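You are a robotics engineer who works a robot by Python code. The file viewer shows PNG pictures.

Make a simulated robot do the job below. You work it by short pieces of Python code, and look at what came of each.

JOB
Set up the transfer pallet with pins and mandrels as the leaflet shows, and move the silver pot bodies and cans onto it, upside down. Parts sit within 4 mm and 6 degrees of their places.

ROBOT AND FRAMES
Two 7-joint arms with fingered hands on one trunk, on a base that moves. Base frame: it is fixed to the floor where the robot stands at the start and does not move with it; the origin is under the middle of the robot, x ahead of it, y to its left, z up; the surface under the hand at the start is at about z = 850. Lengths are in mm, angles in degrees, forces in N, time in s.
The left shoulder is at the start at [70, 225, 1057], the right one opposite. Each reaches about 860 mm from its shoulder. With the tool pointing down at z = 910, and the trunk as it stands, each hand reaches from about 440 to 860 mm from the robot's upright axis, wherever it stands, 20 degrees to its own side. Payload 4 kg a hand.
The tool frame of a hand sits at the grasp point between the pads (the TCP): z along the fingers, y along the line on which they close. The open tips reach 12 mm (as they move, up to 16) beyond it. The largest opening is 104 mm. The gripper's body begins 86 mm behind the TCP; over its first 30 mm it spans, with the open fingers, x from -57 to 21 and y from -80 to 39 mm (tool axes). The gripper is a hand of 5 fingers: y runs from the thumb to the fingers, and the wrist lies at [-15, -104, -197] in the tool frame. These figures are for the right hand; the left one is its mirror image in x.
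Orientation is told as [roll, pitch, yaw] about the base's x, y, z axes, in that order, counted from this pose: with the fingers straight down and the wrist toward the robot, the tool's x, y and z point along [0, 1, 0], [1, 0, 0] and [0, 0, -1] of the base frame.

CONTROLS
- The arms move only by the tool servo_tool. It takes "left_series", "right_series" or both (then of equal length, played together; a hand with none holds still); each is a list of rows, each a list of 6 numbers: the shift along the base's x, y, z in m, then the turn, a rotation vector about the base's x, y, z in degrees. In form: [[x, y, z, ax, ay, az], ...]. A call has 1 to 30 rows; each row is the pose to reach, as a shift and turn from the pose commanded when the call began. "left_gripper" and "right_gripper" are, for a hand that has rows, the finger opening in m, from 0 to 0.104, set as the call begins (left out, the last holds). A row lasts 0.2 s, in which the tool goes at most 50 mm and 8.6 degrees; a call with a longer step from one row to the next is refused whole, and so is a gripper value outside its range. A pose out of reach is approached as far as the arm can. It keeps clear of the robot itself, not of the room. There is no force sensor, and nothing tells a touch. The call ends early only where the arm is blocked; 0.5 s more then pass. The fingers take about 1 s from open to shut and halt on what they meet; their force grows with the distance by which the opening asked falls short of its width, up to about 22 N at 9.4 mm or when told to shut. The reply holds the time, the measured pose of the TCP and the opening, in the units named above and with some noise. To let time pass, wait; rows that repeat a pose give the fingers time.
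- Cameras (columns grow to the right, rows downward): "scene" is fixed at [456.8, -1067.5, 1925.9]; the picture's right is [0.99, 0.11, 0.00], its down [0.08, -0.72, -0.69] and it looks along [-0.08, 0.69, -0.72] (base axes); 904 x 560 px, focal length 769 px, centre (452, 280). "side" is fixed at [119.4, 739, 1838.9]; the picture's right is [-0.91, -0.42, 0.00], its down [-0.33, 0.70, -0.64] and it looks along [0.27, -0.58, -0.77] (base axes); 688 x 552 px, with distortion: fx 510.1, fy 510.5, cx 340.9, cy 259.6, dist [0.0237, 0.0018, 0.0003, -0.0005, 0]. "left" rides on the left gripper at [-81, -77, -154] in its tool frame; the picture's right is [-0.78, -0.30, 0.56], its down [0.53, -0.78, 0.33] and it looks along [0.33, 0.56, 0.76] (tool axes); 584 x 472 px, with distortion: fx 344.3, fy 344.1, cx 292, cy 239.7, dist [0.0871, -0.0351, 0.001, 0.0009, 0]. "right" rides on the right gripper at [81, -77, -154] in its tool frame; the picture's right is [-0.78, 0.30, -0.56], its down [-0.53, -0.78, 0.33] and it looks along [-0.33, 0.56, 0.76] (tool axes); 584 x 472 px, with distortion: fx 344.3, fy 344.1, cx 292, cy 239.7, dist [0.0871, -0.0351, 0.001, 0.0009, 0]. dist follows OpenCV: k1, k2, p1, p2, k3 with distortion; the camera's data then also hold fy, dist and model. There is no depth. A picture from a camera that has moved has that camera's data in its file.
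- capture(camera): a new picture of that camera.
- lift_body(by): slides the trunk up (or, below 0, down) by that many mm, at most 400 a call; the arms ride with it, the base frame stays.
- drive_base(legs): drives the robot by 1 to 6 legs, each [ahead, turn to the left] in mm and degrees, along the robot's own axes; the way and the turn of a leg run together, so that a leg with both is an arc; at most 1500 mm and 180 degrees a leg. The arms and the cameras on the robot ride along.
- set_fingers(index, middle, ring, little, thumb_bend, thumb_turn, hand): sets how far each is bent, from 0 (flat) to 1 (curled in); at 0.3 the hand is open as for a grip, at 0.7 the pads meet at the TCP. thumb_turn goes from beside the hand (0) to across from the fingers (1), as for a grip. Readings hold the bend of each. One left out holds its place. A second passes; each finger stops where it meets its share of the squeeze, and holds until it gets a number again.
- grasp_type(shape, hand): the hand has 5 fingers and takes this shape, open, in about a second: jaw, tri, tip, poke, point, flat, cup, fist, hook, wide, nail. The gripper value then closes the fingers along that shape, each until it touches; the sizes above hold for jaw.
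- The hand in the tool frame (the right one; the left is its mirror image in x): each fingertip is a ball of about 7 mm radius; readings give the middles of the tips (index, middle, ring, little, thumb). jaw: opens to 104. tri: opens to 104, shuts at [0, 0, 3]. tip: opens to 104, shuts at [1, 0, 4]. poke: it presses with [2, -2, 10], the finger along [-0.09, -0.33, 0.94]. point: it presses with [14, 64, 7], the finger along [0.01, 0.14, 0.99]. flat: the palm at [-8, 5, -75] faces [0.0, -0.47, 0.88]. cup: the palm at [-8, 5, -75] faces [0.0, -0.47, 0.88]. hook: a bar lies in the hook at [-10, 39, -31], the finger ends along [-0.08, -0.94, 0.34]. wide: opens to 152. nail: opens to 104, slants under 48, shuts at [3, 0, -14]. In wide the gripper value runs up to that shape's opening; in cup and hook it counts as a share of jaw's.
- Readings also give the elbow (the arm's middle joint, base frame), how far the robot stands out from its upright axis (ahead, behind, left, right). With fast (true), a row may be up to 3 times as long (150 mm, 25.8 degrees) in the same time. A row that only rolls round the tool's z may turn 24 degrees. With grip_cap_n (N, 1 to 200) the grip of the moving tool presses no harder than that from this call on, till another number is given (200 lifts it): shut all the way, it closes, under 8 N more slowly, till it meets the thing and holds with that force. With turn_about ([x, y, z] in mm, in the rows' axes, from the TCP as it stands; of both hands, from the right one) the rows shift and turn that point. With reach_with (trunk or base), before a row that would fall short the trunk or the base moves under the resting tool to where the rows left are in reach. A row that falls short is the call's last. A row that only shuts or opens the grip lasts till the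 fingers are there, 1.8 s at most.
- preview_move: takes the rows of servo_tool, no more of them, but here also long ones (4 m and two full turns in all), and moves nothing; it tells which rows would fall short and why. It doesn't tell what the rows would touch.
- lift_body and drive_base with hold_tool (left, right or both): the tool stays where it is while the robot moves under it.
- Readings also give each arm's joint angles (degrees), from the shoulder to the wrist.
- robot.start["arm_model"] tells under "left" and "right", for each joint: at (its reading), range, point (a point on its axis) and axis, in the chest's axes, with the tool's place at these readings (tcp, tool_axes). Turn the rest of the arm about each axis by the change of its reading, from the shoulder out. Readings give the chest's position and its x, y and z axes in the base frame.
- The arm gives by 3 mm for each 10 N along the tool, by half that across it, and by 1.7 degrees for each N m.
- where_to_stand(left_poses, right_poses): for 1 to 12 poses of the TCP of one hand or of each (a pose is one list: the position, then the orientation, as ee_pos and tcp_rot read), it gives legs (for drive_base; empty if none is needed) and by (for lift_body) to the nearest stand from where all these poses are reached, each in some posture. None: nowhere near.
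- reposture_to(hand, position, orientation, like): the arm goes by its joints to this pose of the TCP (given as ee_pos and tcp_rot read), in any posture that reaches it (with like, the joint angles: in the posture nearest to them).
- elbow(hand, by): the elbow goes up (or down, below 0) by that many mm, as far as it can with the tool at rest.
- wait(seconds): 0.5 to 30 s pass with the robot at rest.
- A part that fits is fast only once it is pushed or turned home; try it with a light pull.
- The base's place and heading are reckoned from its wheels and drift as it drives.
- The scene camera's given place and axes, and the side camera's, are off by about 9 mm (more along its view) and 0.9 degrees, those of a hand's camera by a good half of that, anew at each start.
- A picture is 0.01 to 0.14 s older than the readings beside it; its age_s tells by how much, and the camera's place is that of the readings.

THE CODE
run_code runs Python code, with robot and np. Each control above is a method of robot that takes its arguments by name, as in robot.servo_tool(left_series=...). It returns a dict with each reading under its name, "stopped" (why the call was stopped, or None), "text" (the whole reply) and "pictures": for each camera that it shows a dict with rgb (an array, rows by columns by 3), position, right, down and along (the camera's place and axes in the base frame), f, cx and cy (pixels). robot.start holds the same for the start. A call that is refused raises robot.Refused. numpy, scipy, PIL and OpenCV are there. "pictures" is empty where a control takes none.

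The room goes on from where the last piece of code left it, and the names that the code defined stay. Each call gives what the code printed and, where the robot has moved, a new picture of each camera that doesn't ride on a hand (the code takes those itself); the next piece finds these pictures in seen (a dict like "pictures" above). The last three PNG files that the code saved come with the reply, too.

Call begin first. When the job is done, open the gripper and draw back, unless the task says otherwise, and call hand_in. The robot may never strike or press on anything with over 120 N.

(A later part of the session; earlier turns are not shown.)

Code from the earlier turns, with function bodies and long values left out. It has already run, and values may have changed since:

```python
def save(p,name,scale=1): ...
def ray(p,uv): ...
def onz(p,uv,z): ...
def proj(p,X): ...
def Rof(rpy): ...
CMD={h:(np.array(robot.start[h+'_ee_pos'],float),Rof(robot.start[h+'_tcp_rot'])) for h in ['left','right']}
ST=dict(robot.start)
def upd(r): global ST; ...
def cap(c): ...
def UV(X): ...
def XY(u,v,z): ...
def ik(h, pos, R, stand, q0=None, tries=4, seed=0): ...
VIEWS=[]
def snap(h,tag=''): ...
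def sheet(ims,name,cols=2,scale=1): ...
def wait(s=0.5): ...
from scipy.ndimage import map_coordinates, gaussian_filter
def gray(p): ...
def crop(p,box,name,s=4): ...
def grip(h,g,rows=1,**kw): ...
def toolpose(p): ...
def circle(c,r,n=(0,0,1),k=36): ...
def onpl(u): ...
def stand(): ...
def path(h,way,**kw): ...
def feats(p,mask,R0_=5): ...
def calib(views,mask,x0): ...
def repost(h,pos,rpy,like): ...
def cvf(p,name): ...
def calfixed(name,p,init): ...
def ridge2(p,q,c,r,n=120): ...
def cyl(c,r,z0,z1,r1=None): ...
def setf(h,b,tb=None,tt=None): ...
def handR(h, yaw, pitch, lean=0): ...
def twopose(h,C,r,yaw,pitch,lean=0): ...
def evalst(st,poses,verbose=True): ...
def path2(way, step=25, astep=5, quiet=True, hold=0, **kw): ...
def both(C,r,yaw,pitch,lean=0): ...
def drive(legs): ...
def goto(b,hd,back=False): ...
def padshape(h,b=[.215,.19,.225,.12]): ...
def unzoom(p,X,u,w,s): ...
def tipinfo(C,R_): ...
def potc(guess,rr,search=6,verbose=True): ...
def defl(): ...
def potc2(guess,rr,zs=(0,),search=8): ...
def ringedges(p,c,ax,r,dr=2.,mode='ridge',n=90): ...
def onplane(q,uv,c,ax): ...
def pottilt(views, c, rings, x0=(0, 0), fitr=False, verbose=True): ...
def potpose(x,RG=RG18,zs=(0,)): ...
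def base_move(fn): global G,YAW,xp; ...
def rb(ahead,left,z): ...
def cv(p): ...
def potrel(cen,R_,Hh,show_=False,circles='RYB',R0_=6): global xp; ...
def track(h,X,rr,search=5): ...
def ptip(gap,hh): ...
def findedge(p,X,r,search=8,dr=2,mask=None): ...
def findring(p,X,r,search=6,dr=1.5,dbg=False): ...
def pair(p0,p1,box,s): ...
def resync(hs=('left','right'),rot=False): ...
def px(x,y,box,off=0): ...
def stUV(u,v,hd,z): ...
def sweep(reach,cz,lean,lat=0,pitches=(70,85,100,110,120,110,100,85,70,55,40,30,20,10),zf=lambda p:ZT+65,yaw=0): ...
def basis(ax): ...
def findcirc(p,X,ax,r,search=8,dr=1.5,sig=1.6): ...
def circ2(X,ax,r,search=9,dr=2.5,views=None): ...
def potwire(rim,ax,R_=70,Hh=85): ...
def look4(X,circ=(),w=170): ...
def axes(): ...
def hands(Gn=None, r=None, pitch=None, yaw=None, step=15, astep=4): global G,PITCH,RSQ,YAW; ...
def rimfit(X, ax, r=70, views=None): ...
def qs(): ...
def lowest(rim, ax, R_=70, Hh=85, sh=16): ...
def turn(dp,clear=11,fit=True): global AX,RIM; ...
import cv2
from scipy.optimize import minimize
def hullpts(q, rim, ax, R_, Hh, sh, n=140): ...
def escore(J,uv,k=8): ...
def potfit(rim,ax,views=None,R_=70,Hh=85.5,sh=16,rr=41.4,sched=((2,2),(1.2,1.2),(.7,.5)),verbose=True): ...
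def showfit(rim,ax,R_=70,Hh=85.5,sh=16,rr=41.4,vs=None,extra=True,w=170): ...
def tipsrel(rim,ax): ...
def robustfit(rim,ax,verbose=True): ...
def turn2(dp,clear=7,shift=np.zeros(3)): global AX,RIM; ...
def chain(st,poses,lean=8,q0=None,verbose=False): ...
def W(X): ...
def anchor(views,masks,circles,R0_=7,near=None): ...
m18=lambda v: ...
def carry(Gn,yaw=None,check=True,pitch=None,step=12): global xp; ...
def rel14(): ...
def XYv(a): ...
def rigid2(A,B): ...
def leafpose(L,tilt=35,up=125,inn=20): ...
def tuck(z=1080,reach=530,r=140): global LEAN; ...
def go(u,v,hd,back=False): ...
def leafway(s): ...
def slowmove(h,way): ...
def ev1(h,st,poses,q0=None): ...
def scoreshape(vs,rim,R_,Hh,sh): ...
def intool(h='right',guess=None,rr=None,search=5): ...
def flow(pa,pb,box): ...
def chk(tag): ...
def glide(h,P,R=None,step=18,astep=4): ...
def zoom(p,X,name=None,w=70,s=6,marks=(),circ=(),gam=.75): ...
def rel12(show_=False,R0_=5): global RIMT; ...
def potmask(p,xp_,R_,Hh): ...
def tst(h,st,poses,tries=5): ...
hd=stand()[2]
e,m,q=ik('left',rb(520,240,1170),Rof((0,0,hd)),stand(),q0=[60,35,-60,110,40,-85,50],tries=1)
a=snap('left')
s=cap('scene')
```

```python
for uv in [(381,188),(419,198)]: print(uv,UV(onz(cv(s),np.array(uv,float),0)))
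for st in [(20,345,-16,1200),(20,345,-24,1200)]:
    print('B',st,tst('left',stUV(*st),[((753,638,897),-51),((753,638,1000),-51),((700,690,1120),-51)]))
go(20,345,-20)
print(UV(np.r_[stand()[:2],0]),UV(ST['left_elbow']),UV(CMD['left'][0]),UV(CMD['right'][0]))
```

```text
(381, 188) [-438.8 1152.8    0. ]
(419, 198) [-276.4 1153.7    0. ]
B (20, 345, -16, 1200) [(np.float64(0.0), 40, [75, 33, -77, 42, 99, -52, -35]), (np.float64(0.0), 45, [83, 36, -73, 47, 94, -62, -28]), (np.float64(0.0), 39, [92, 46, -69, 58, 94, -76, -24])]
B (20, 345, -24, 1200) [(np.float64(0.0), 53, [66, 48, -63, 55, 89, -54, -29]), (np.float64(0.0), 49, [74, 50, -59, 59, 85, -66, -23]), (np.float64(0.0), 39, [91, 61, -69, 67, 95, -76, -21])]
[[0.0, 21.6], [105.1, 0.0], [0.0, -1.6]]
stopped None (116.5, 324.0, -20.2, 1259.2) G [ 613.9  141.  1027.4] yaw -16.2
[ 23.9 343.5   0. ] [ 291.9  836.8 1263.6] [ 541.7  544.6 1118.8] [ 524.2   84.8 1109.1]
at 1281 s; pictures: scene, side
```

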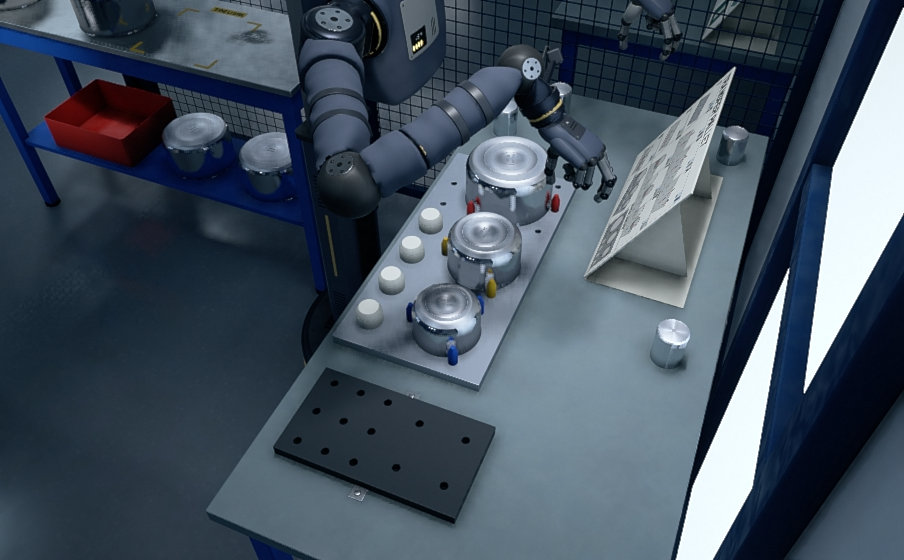

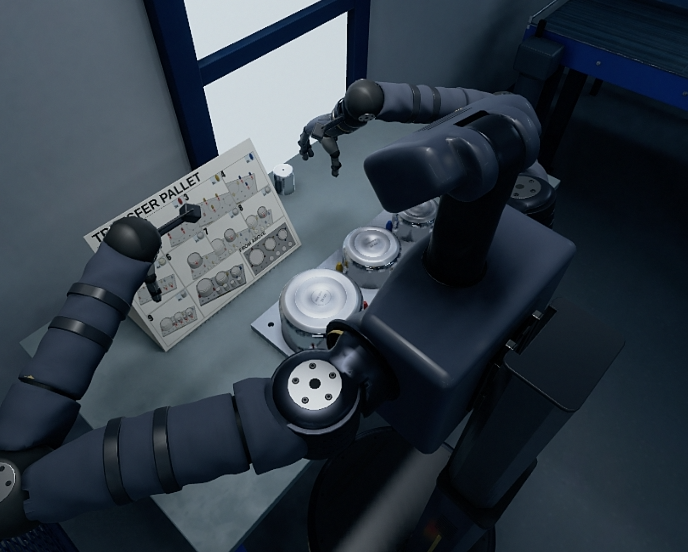

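```python
RB=Rof((0,0,-56))
glide('left',W(XY(600,680,1130)),RB,step=25);print(ST['left_joint angles'],UV(ST['left_elbow']))
glide('left',W(XY(735,675,1030)),RB,step=20);print(ST['left_joint angles'],UV(ST['left_elbow']));wait(.5)
a1=snap('left');XB=W(XY(753,638,914))
sheet([cv2.resize(a1['rgb'],None,fx=1.5,fy=1.5),zoom(a1,XB-[0,0,30],w=90,s=4.4,circ=[circle(XB,27),circle(XB-[0,0,65],27)])],'a.png')
```

```text
[85.3, 71.7, -72.0, 92.8, 98.8, -68.0, -15.7] [ 256.1  856.8 1256.8]
[78.4, 47.0, -72.5, 53.1, 99.0, -61.3, -36.0] [ 361.6  770.  1217. ]
at 1287 s; pictures: scene, side, a.png
```

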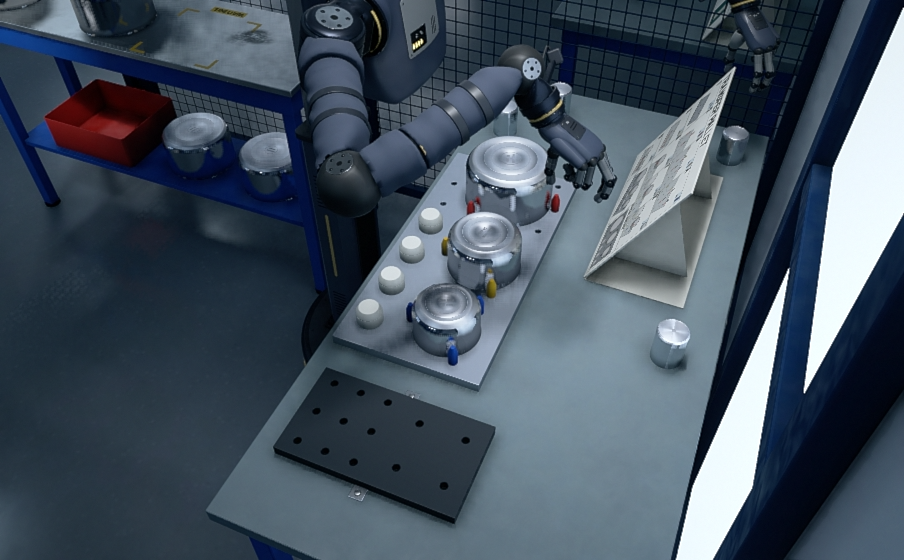

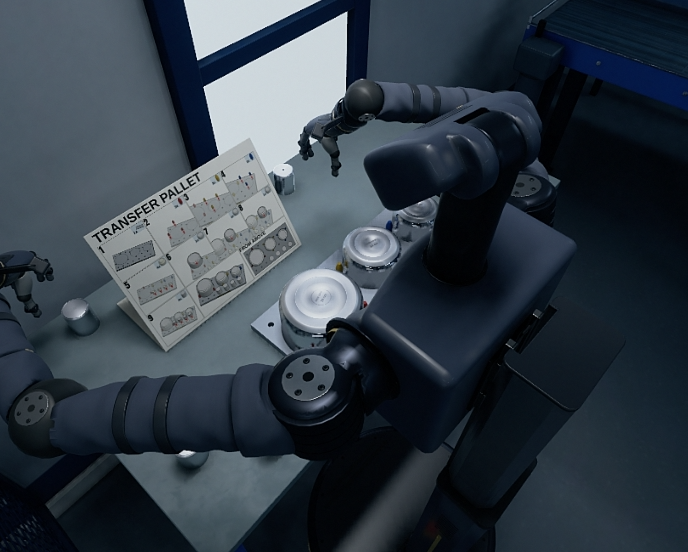

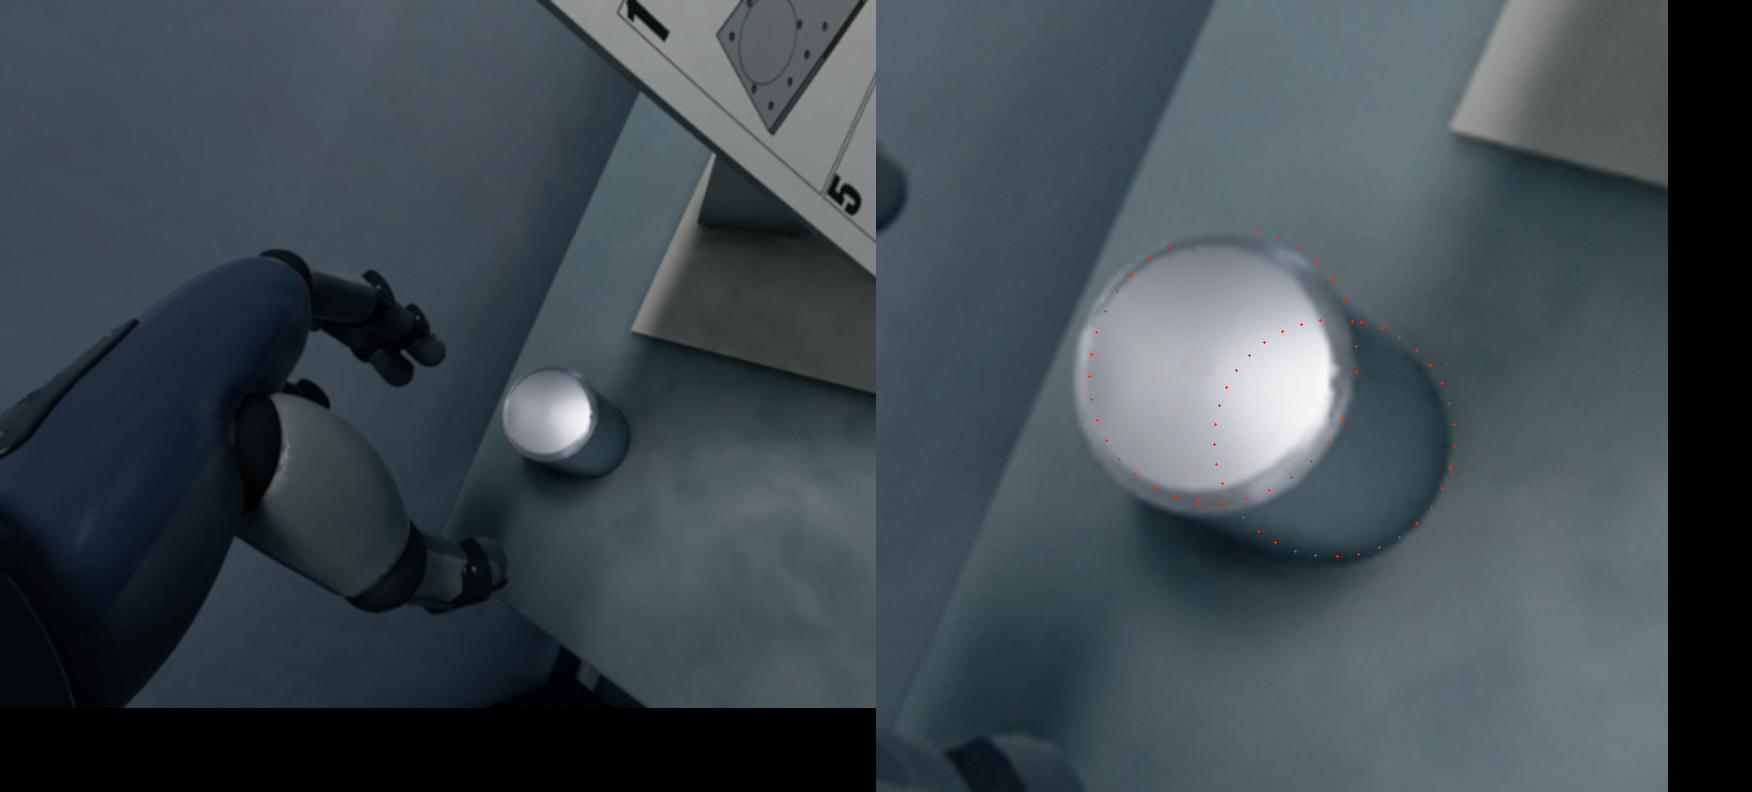

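```python
def canfit(views,X0,R_=27,Hh=67,sh=3.5,free='xyzRH',sched=((2,2),(1.2,1.2),(.6,.5)),ax0=(0,0),rt=None):
    # X0: centre of the closed top ; returns top centre, axis (up), R, H
    names='xyzRHabr';idx=[names.index(c) for c in free];base=np.r_[X0,R_,Hh,ax0[0]*50,ax0[1]*50,rt or R_-sh];t=np.zeros(len(idx))
    def full(t):
        y=base.copy();y[idx]+=t;n=np.r_[y[5:7]/50,1];return y,n/np.linalg.norm(n)
    def score(t,Js):
        y,n=full(t);tot=0
        for q,J in Js: tot+=escore(J,hullpts(q,y[:3]-n*y[4],-n,y[3],y[4],sh),4)+.6*escore(J,proj(q,circle(y[:3],y[7],n,80)),4)
        return -tot/len(Js)
    for sg,st_ in sched:
        Js=[]
        for v in views:
            P=gray(v).astype(float);Gx=gaussian_filter(P,.7,order=(0,1));Gy=gaussian_filter(P,.7,order=(1,0));Js.append((cv(v),[gaussian_filter(j,sg) for j in (Gx*Gx,Gy*Gy,Gx*Gy)]))
        o=minimize(score,t,args=(Js,),method='Nelder-Mead',options=dict(initial_simplex=t+np.r_[np.zeros((1,len(t))),np.eye(len(t))*st_],maxfev=500,xatol=.05,fatol=2e-4));t=o.x
    y,n=full(t);return dict(X=y[:3],n=n,R=y[3],H=y[4],rt=y[7],score=round(-o.fun,2),sh=sh)
def canshow(v,c,w=110,extra=()):
    q=cv(v);uv=hullpts(q,c['X']-c['n']*c['H'],-c['n'],c['R'],c['H'],c['sh'],70);d=np.linalg.norm(c['X']-q['position'])
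    pts=np.array([q['position']+ray(q,u).reshape(3)*d for u in uv])
    return zoom(v,c['X']-c['n']*25,w=w,s=350/w,circ=[pts,circle(c['X'],c['rt'],c['n'],30)]+list(extra))
glide('left',W(XY(755,660,965)),RB,step=15);wait(.5);a2=snap('left')
glide('left',W(XY(755,641,945)),RB,step=15);wait(.5);a3=snap('left')
cB=canfit([a1,a2,a3],XB+[1,2,2],free='xyzRHr');print(cB,UV(cB['X']))
sheet([canshow(v,cB) for v in (a1,a2,a3)]+[cv2.resize(a3['rgb'],(700,566))],'a.png')
```

```text
{'X': array([901. , 397. , 924.2]), 'n': array([0., 0., 1.]), 'R': np.float64(25.103013997105865), 'H': np.float64(75.23877735447005), 'rt': np.float64(24.47718995573211), 'score': np.float64(1.24), 'sh': 3.5} [758.9 627.3 924.2]
at 1290 s; pictures: scene, side, a.png
```

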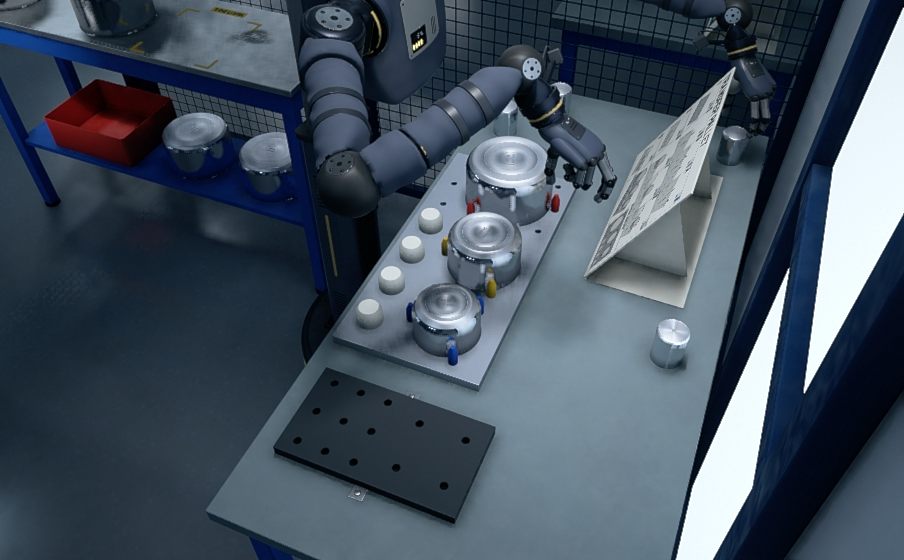

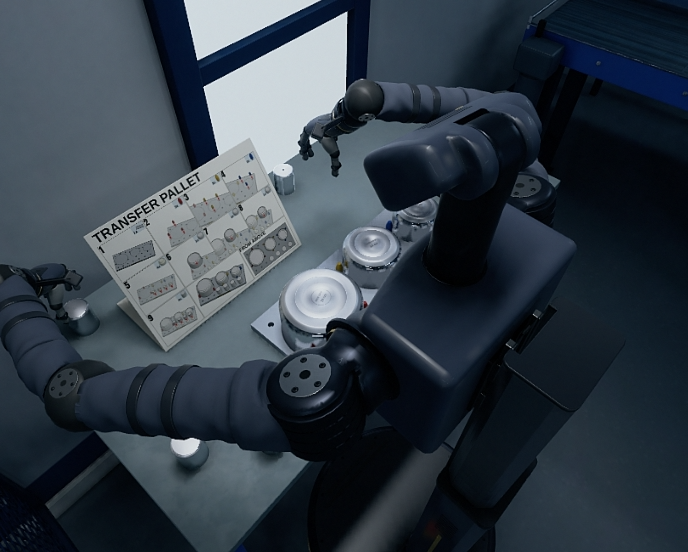

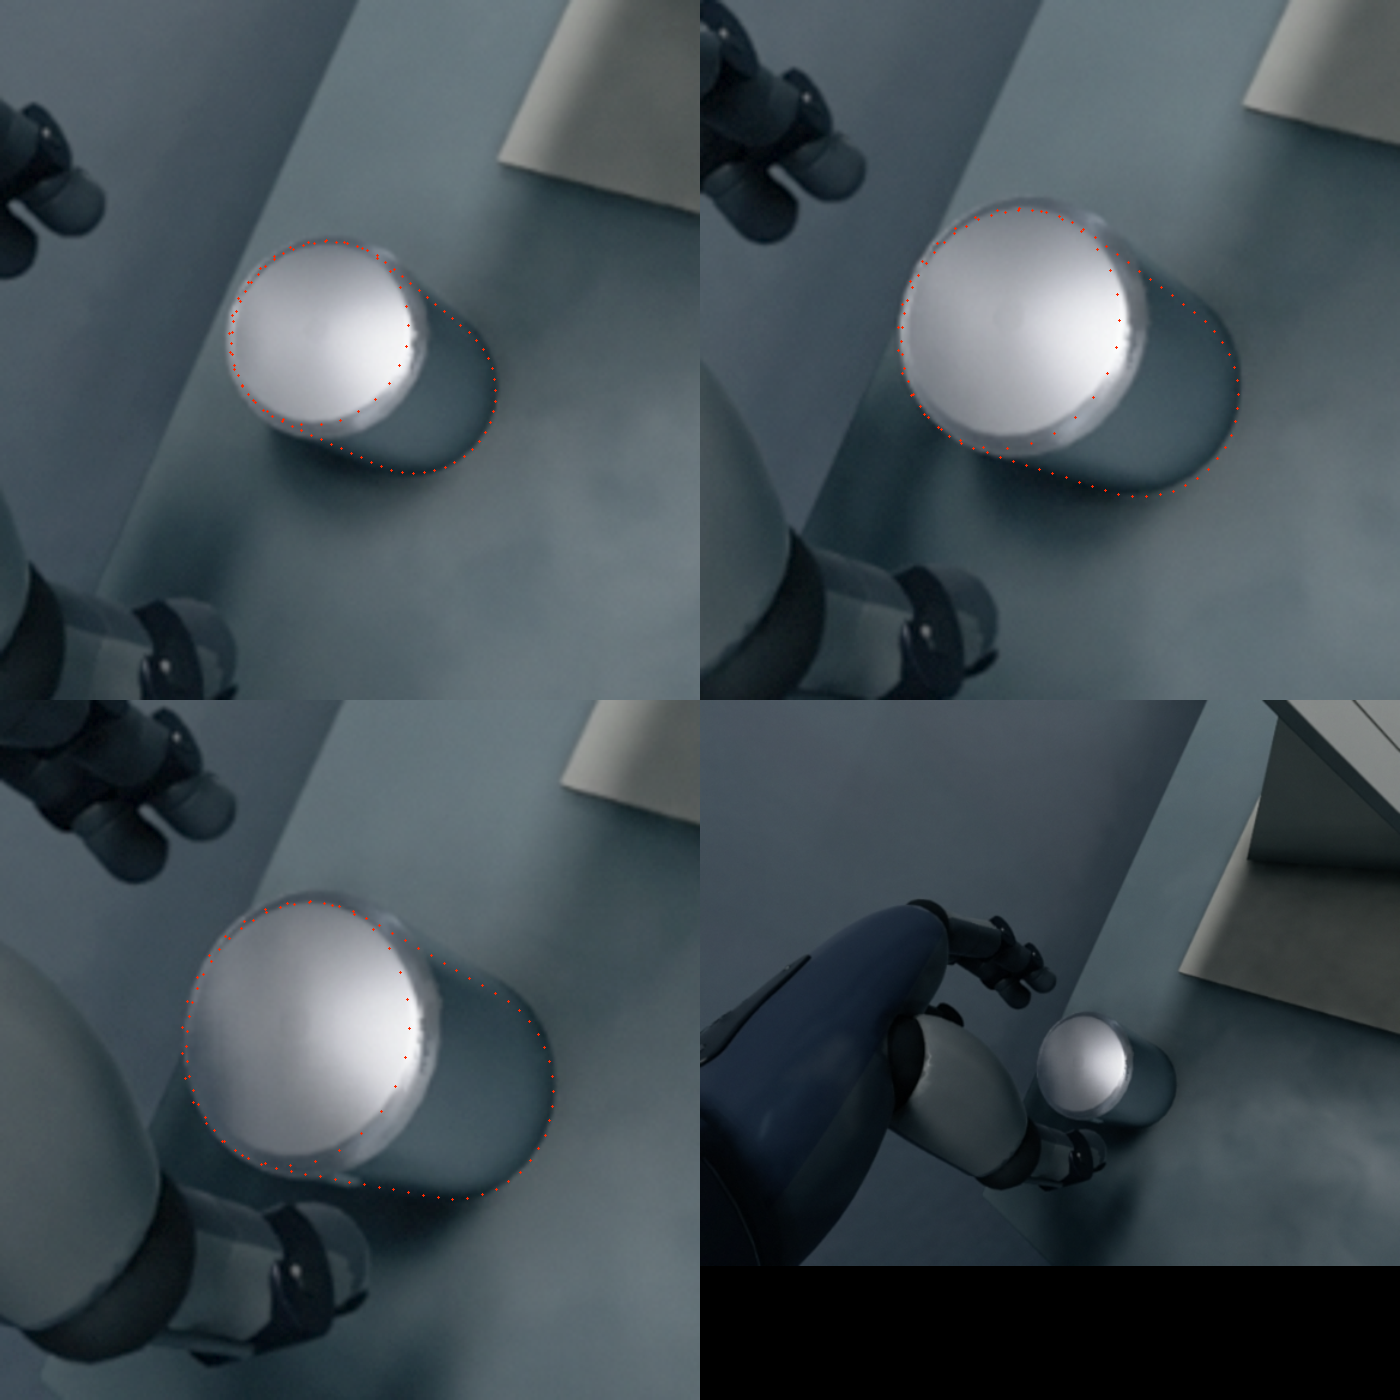

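```python
ds=[findedge(v,XB+[1,2,3],23.5,search=7,dr=1.5) for v in (a1,a2,a3)]
for d_ in ds: print(np.round(d_['X'],1),round(d_['r'],2),round(d_['score'],2))
def cen3(views,ds):
    A=np.zeros((3,3));b=np.zeros(3)
    for v,d_ in zip(views,ds):
        q=cv(v);r=ray(q,d_['uv']).reshape(3);r/=np.linalg.norm(r);M=np.eye(3)-np.outer(r,r);A+=M;b+=M@q['position']
    return np.linalg.solve(A,b)
Xt=cen3((a1,a2,a3),ds);print(Xt)
ds=[findedge(v,Xt,23.5,search=2,dr=1.5) for v in (a1,a2,a3)];print([round(d_['r'],2) for d_ in ds])
for H0 in (66,70,74):
    cB=canfit([a1,a2,a3],Xt,R_=27.5,Hh=H0,sh=4,free='RH',rt=np.mean([d_['r'] for d_ in ds]),sched=((1.2,1.2),(.6,.5)));print(cB)
sheet([canshow(v,cB) for v in (a1,a2,a3)],'a.png')
```

```text
[903.3 395.8 917. ] 24.24 0.78
[903.2 394.2 917. ] 24.21 0.77
[903.5 395.  917. ] 24.27 0.63
[903.6 394.9 916.5]
[np.float64(24.28), np.float64(24.27), np.float64(24.35)]
{'X': array([903.6, 394.9, 916.5]), 'n': array([0., 0., 1.]), 'R': np.float64(27.925211960077284), 'H': np.float64(67.92099083065986), 'rt': np.float64(24.301505161615484), 'score': np.float64(1.2), 'sh': 4}
{'X': array([903.6, 394.9, 916.5]), 'n': array([0., 0., 1.]), 'R': np.float64(27.927610409259795), 'H': np.float64(67.9203035056591), 'rt': np.float64(24.301505161615484), 'score': np.float64(1.2), 'sh': 4}
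{'X': array([903.6, 394.9, 916.5]), 'n': array([0., 0., 1.]), 'R': np.float64(27.925353288650513), 'H': np.float64(67.90184330940247), 'rt': np.float64(24.301505161615484), 'score': np.float64(1.2), 'sh': 4}
at 1290 s; pictures: a.png
```

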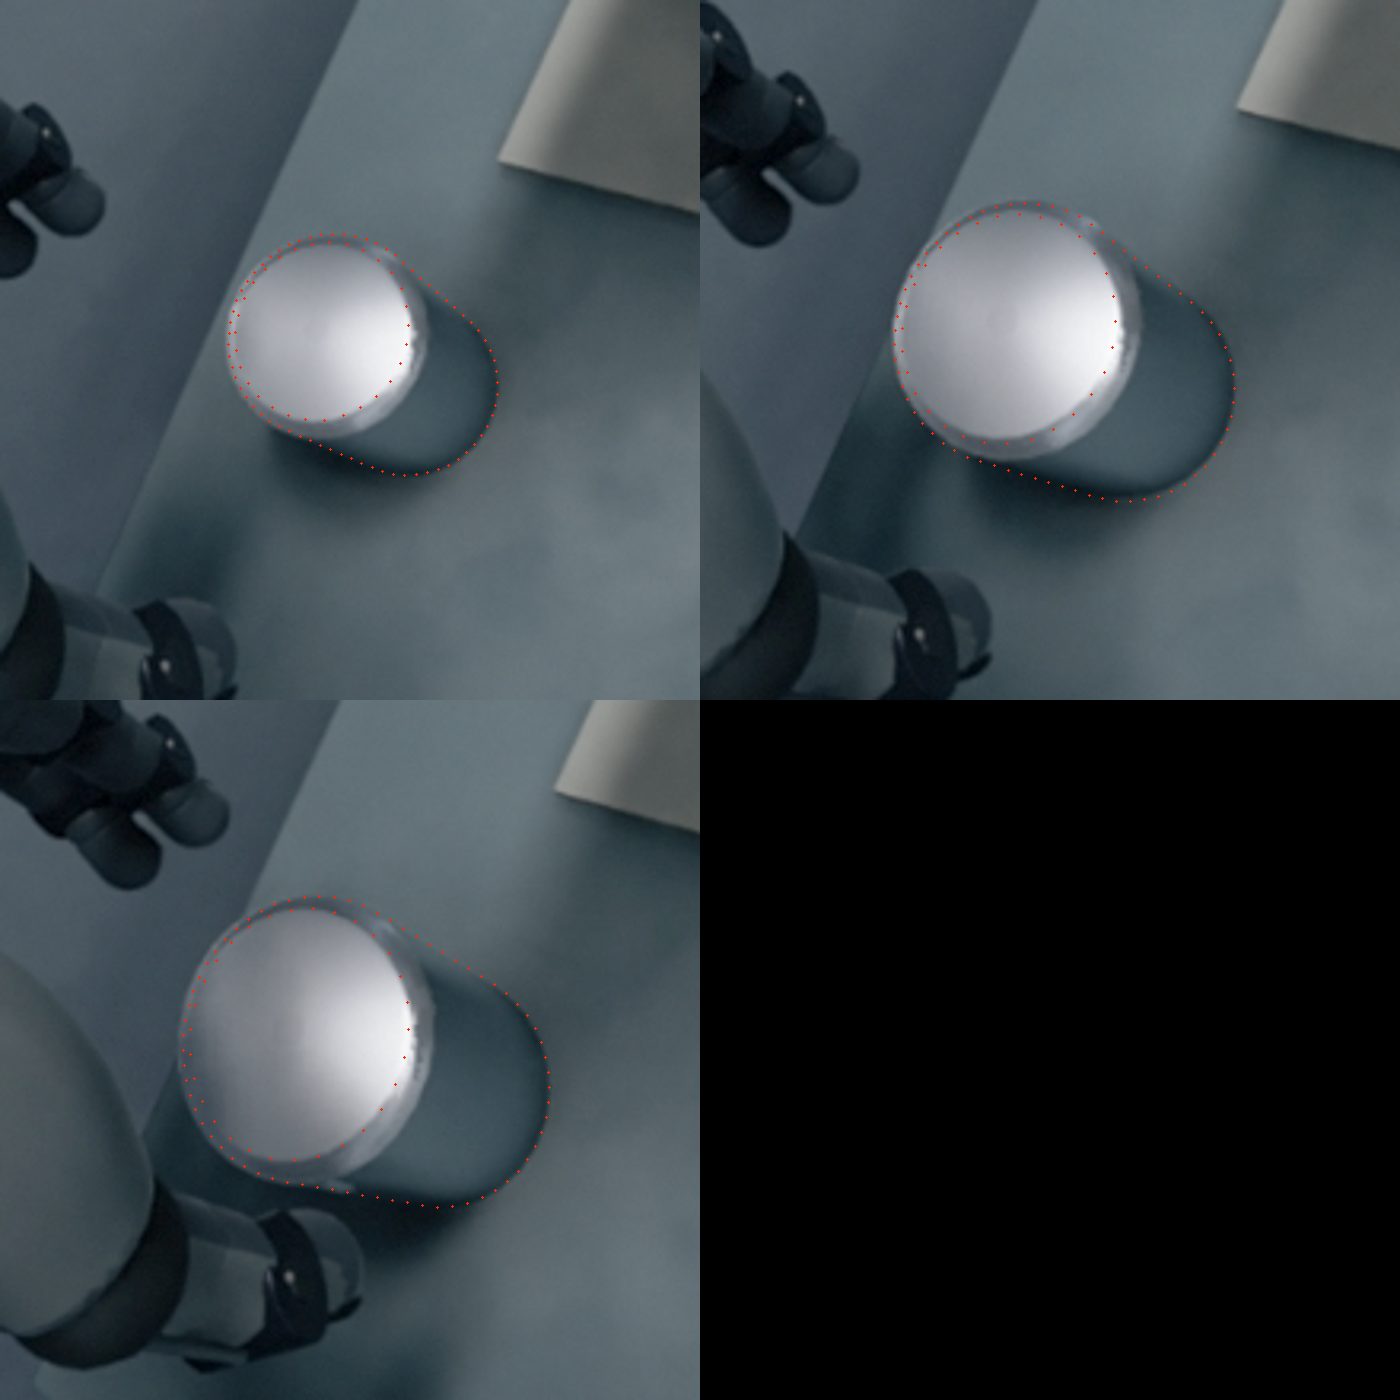

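```python
CR,CH,CT=27.7,68.,24.3
def canloc(h,X,search=4):
    v=snap(h);d_=findedge(v,X,CT,search=search,dr=.5);return v,d_
def cantool(v,c):
    P,Rt=toolpose(v);return Rt.T@(c['X']-P),Rt.T@c['n']
def canpick(h,X,depth=16,cap_=15):
    R=CMD[h][1];off=np.array([0,.8,0]);grip(h,76,grip_cap_n=cap_)
    for zt,zn in ((28,14),(14,-depth)):
        v,d_=canloc(h,X);P,Rt=toolpose(v);X=d_['X'];d=X-Rt@off-P;print('  disc',np.round(X,1),round(d_['r'],1),round(d_['score'],2),'d',np.round(d,1))
        if d_['score']<.35 or np.hypot(*d[:2])>8: raise RuntimeError('doubt')
        if zn<0: glide(h,CMD[h][0]+[d[0],d[1],0]);d[:2]=0
        glide(h,CMD[h][0]+d+[0,0,zn],step=8);wait(.5)
    v0,d_=canloc(h,X);P,Rt=toolpose(v0);d=d_['X']-Rt@off-P;print('  down: d',np.round(d,1),round(d_['score'],2))
    if .8<np.hypot(*d[:2])<5 and d_['score']>.3: glide(h,CMD[h][0]+[d[0],d[1],0]);wait(.5)
    grip(h,0,grip_cap_n=cap_);wait(2);print('  gap',ST[h+'_finger_gap'],ST[h+'_fingertips'])
    v1=snap(h);c1=canfit([v1],X,CR,CH,4,free='xy',rt=CT,sched=((1.2,1.2),(.6,.5)));t1,n1=cantool(v1,c1)
    glide(h,CMD[h][0]+[0,0,10],step=3);wait(1)
    v2=snap(h);P,Rt=toolpose(v2);c2=canfit([v2],P+Rt@t1,CR,CH,4,free='xyab',rt=CT,sched=((1.2,1.2),(.6,.5)));t2,n2=cantool(v2,c2)
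    print('  in tool',np.round(t1,1),c1['score'],'->',np.round(t2,1),np.round(n2,3),c2['score'],'gap',ST[h+'_finger_gap'])
    sheet([canshow(v1,c1),canshow(v2,c2)],'a.png');return t2,n2
tB,nB=canpick('left',cB['X'])
```

```text
disc [904.1 395.  916.5] 24.5 0.64 d [  1.4  -1.2 -30.3]
  disc [904.3 394.8 916.5] 24.3 0.56 d [  0.5   0.2 -13.3]
  down: d [-0.5  0.4 16.9] 0.48
  gap 47.5 [[-9.6, 30.6, 5.0], [8.6, 30.5, 3.7], [25.5, -4.6, -65.3], [36.5, -6.4, -70.2], [-0.2, -33.2, 2.7]]
  in tool [ -1.3  -0.5 -16.9] 0.75 -> [ -1.2  -0.6 -16.9] [ 0. -0. -1.] 0.78 gap 47.5
at 1301 s; pictures: scene, side, a.png
```

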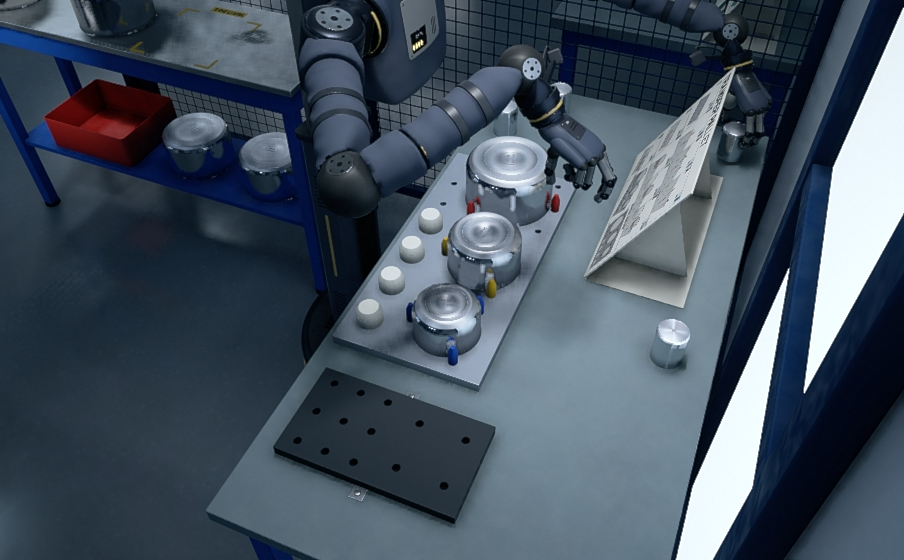

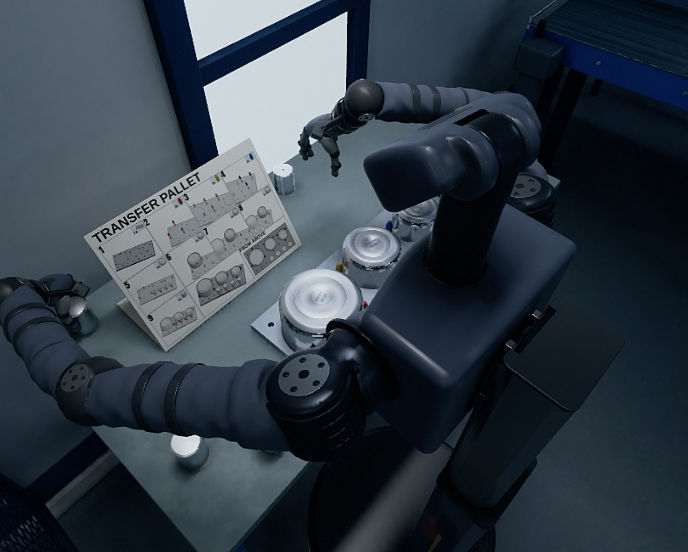

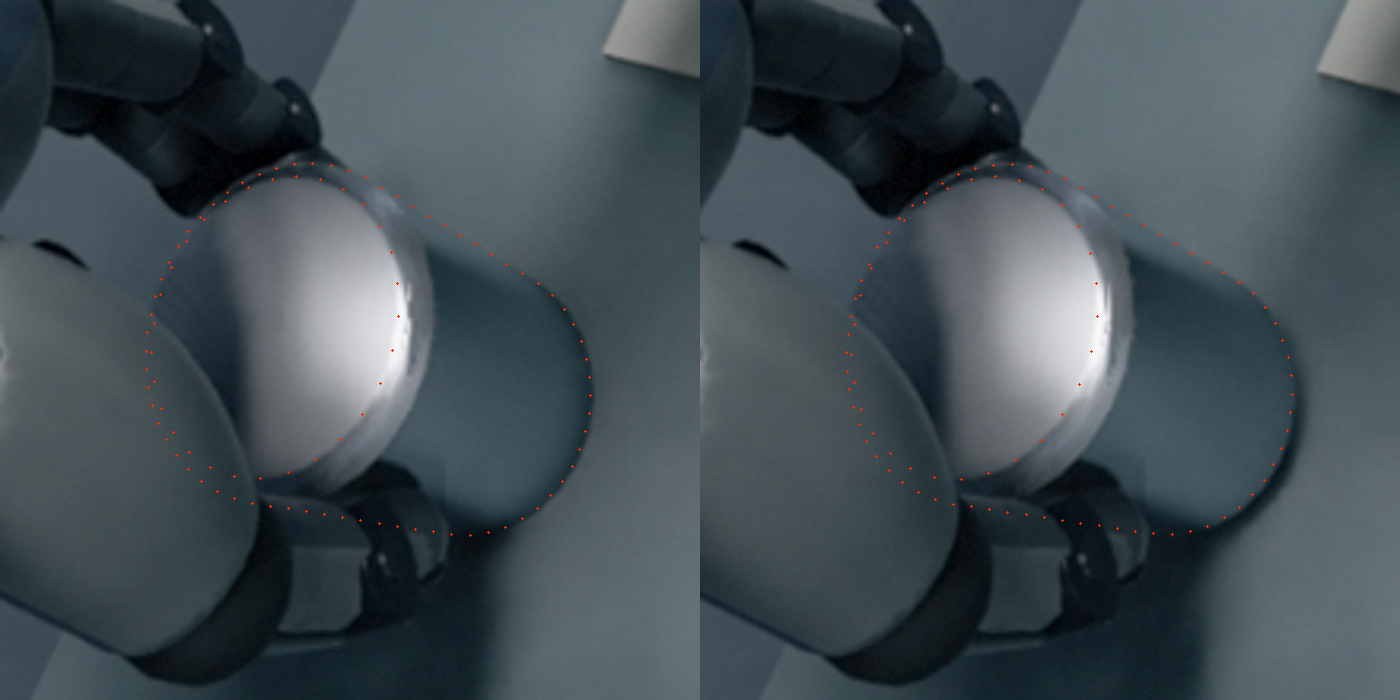

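```python
def cancheck(h,t,n,show_=False):
    v=snap(h);P,Rt=toolpose(v);ax=Rt@n;c=canfit([v],P+Rt@t,CR,CH,4,free='xyab',rt=CT,ax0=ax[:2]/ax[2],sched=((1.2,1.2),(.6,.5)));t2,n2=cantool(v,c)
    print('  in tool',np.round(t2,1),np.round(n2,3),c['score'],'gap',ST[h+'_finger_gap'])
    if show_: save(canshow(v,c),'a.png')
    return v,c
v0_=VIEWS[-1];wait(8);v,c=cancheck('left',tB,nB)
print('diff',np.abs(gray(v).astype(float)-gray(v0_))[230:360,270:400].mean())
glide('left',W(XY(735,675,960)),step=10);cancheck('left',tB,nB)
glide('left',W(XY(600,680,1060)),step=18)
glide('left',rb(510,220,1100),Rof((0,0,stand()[2])),step=18)
v,c=cancheck('left',tB,nB,True);print(ST['left_joint angles'])
```

```text
in tool [ -1.5  -0.8 -16.9] [ 0. -0. -1.] 0.78 gap 47.0
diff 1.5247140039447733
  in tool [ -1.2  -0.1 -16.9] [-0.  0. -1.] 0.85 gap 45.9
  in tool [ -2.4  -0.8 -16.9] [-0.  0. -1.] 0.75 gap 46.1
[88.4, 60.3, -79.2, 123.6, 61.5, -81.7, 63.7]
at 1317 s; pictures: scene, side, a.png
```

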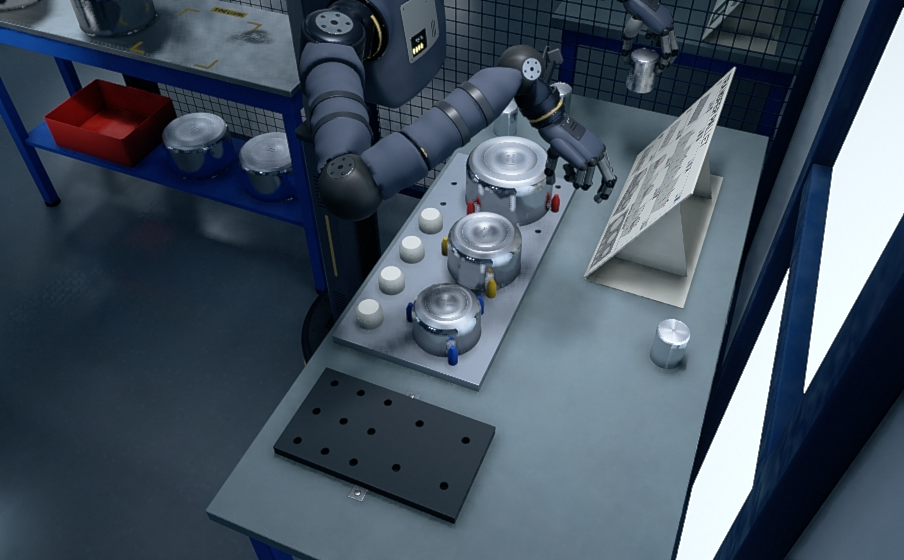

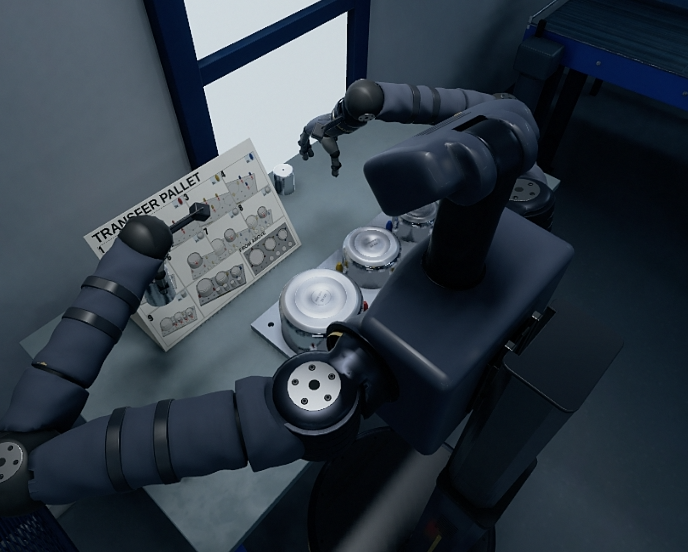

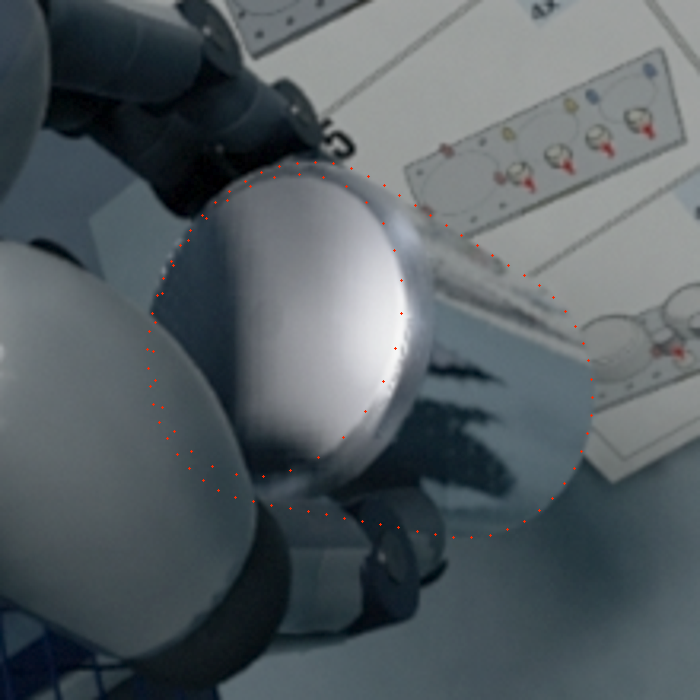

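```python
base_move(lambda:robot.drive_base(legs=[[-120,0]]));resync(rot=True);cancheck('left',tB,nB)
go(-270,0,-16,back=True)
v,c=cancheck('left',tB,nB)
print(UV(np.r_[stand()[:2],0]),UV(CMD['left'][0]),UV(CMD['right'][0]))
a,b=VIEWS[-1],snap('right');save(np.hstack([a['rgb'],b['rgb']]),'a.png')
```

```text
stopped None (7.2, 363.1, -20.1, 1252.7) G [ 504.9  181.  1027. ] yaw -16.1
  in tool [ -5.   -1.3 -16.9] [-0.  0. -1.] 0.88 gap 45.7
[[0.0, 67.2], [-394.0, 0.0], [0.0, -63.1]]
stopped None (-258.5, 79.5, -16.4, 1253.3) G [ 249.9  -70.1 1027.6] yaw -12.399999999999999
  in tool [ -3.5  -0.5 -16.9] [ 0.  0. -1.] 0.83 gap 45.6
[-270.4    6.1    0. ] [ 237.1  226.4 1100.1] [ 244.3 -212.7 1109.3]
at 1329 s; pictures: scene, side, a.png
```

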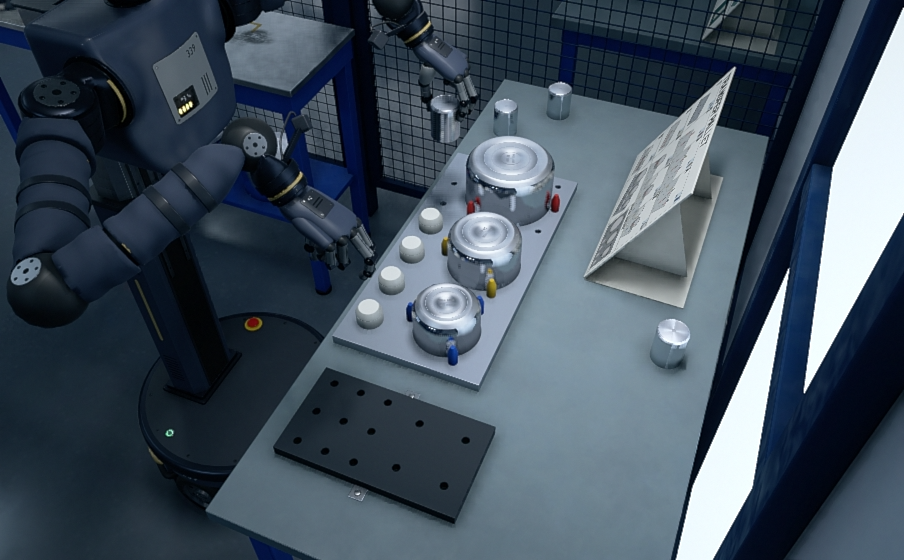

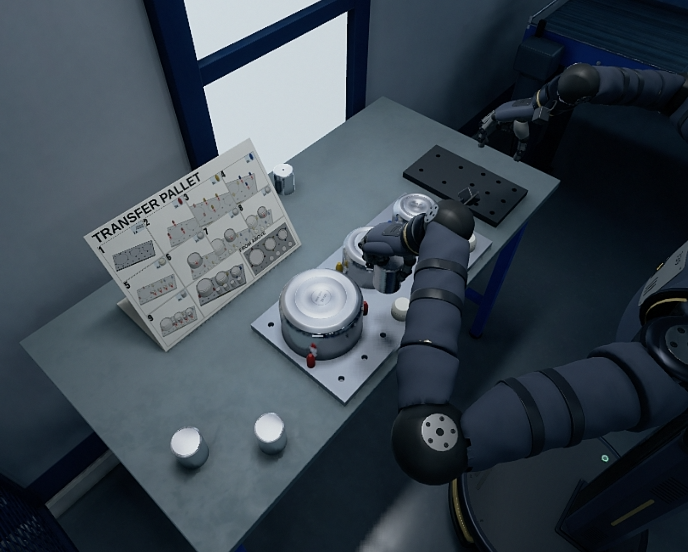

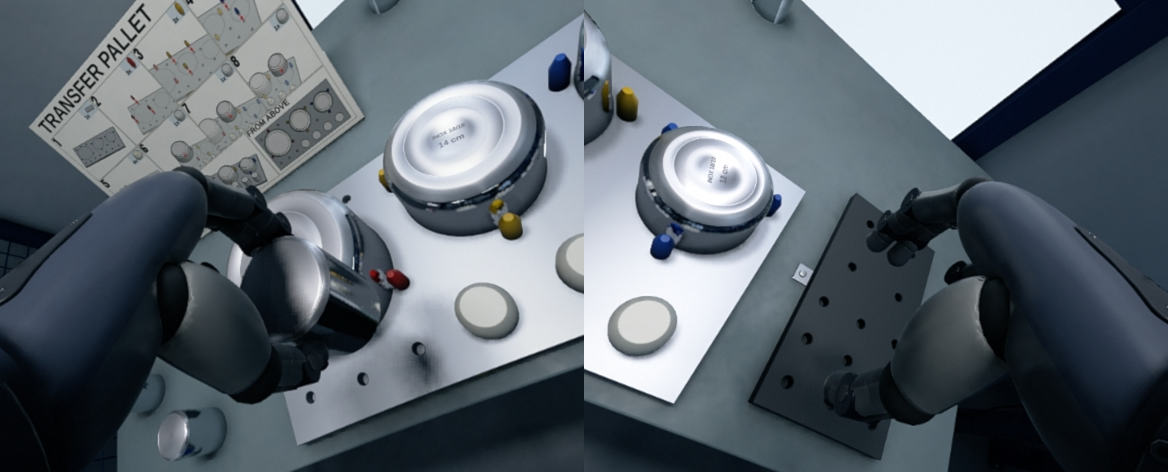

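```python
def cancheck(h,t,n,show_=False,free='xyab'):
    v=snap(h);P,Rt=toolpose(v);ax=Rt@n;c=canfit([v],P+Rt@t,CR,CH,4,free=free,rt=CT,ax0=ax[:2]/ax[2],sched=((1.2,1.2),(.6,.5)));t2,n2=cantool(v,c)
    print('  in tool top',np.round(t2,1).tolist(),'rim',np.round(t2-n2*CH,1).tolist(),'tilt',np.round(np.degrees(n2[:2]),1).tolist(),c['score'],'gap',ST[h+'_finger_gap'])
    if show_: save(canshow(v,c),'a.png')
    return v,c
v,c=cancheck('left',tB,nB);v_,c_=cancheck('left',tB,nB,free='xyzab');print(ST['left_fingertips'])
P,Rt=toolpose(v0_);c0=dict(c,X=P+Rt@tB,n=Rt@nB);P,Rt=toolpose(v);c1=dict(c,X=P+Rt@tB,n=Rt@nB)
sheet([canshow(v0_,c0),canshow(v,c1),canshow(v,c),canshow(v_,c_)],'a.png')
```

```text
in tool top [-4.0, -1.2, -16.9] rim [-3.7, -1.1, 51.1] tilt [-0.3, -0.1] 0.84 gap 45.6
  in tool top [-3.9, -1.0, -17.9] rim [-4.1, -2.2, 50.1] tilt [0.1, 1.0] 0.84 gap 45.6
[[-8.3, 30.7, 3.9], [9.2, 28.6, 3.9], [25.1, -4.0, -65.2], [36.5, -6.4, -70.2], [0.5, -31.3, 3.1]]
at 1329 s; pictures: a.png
```

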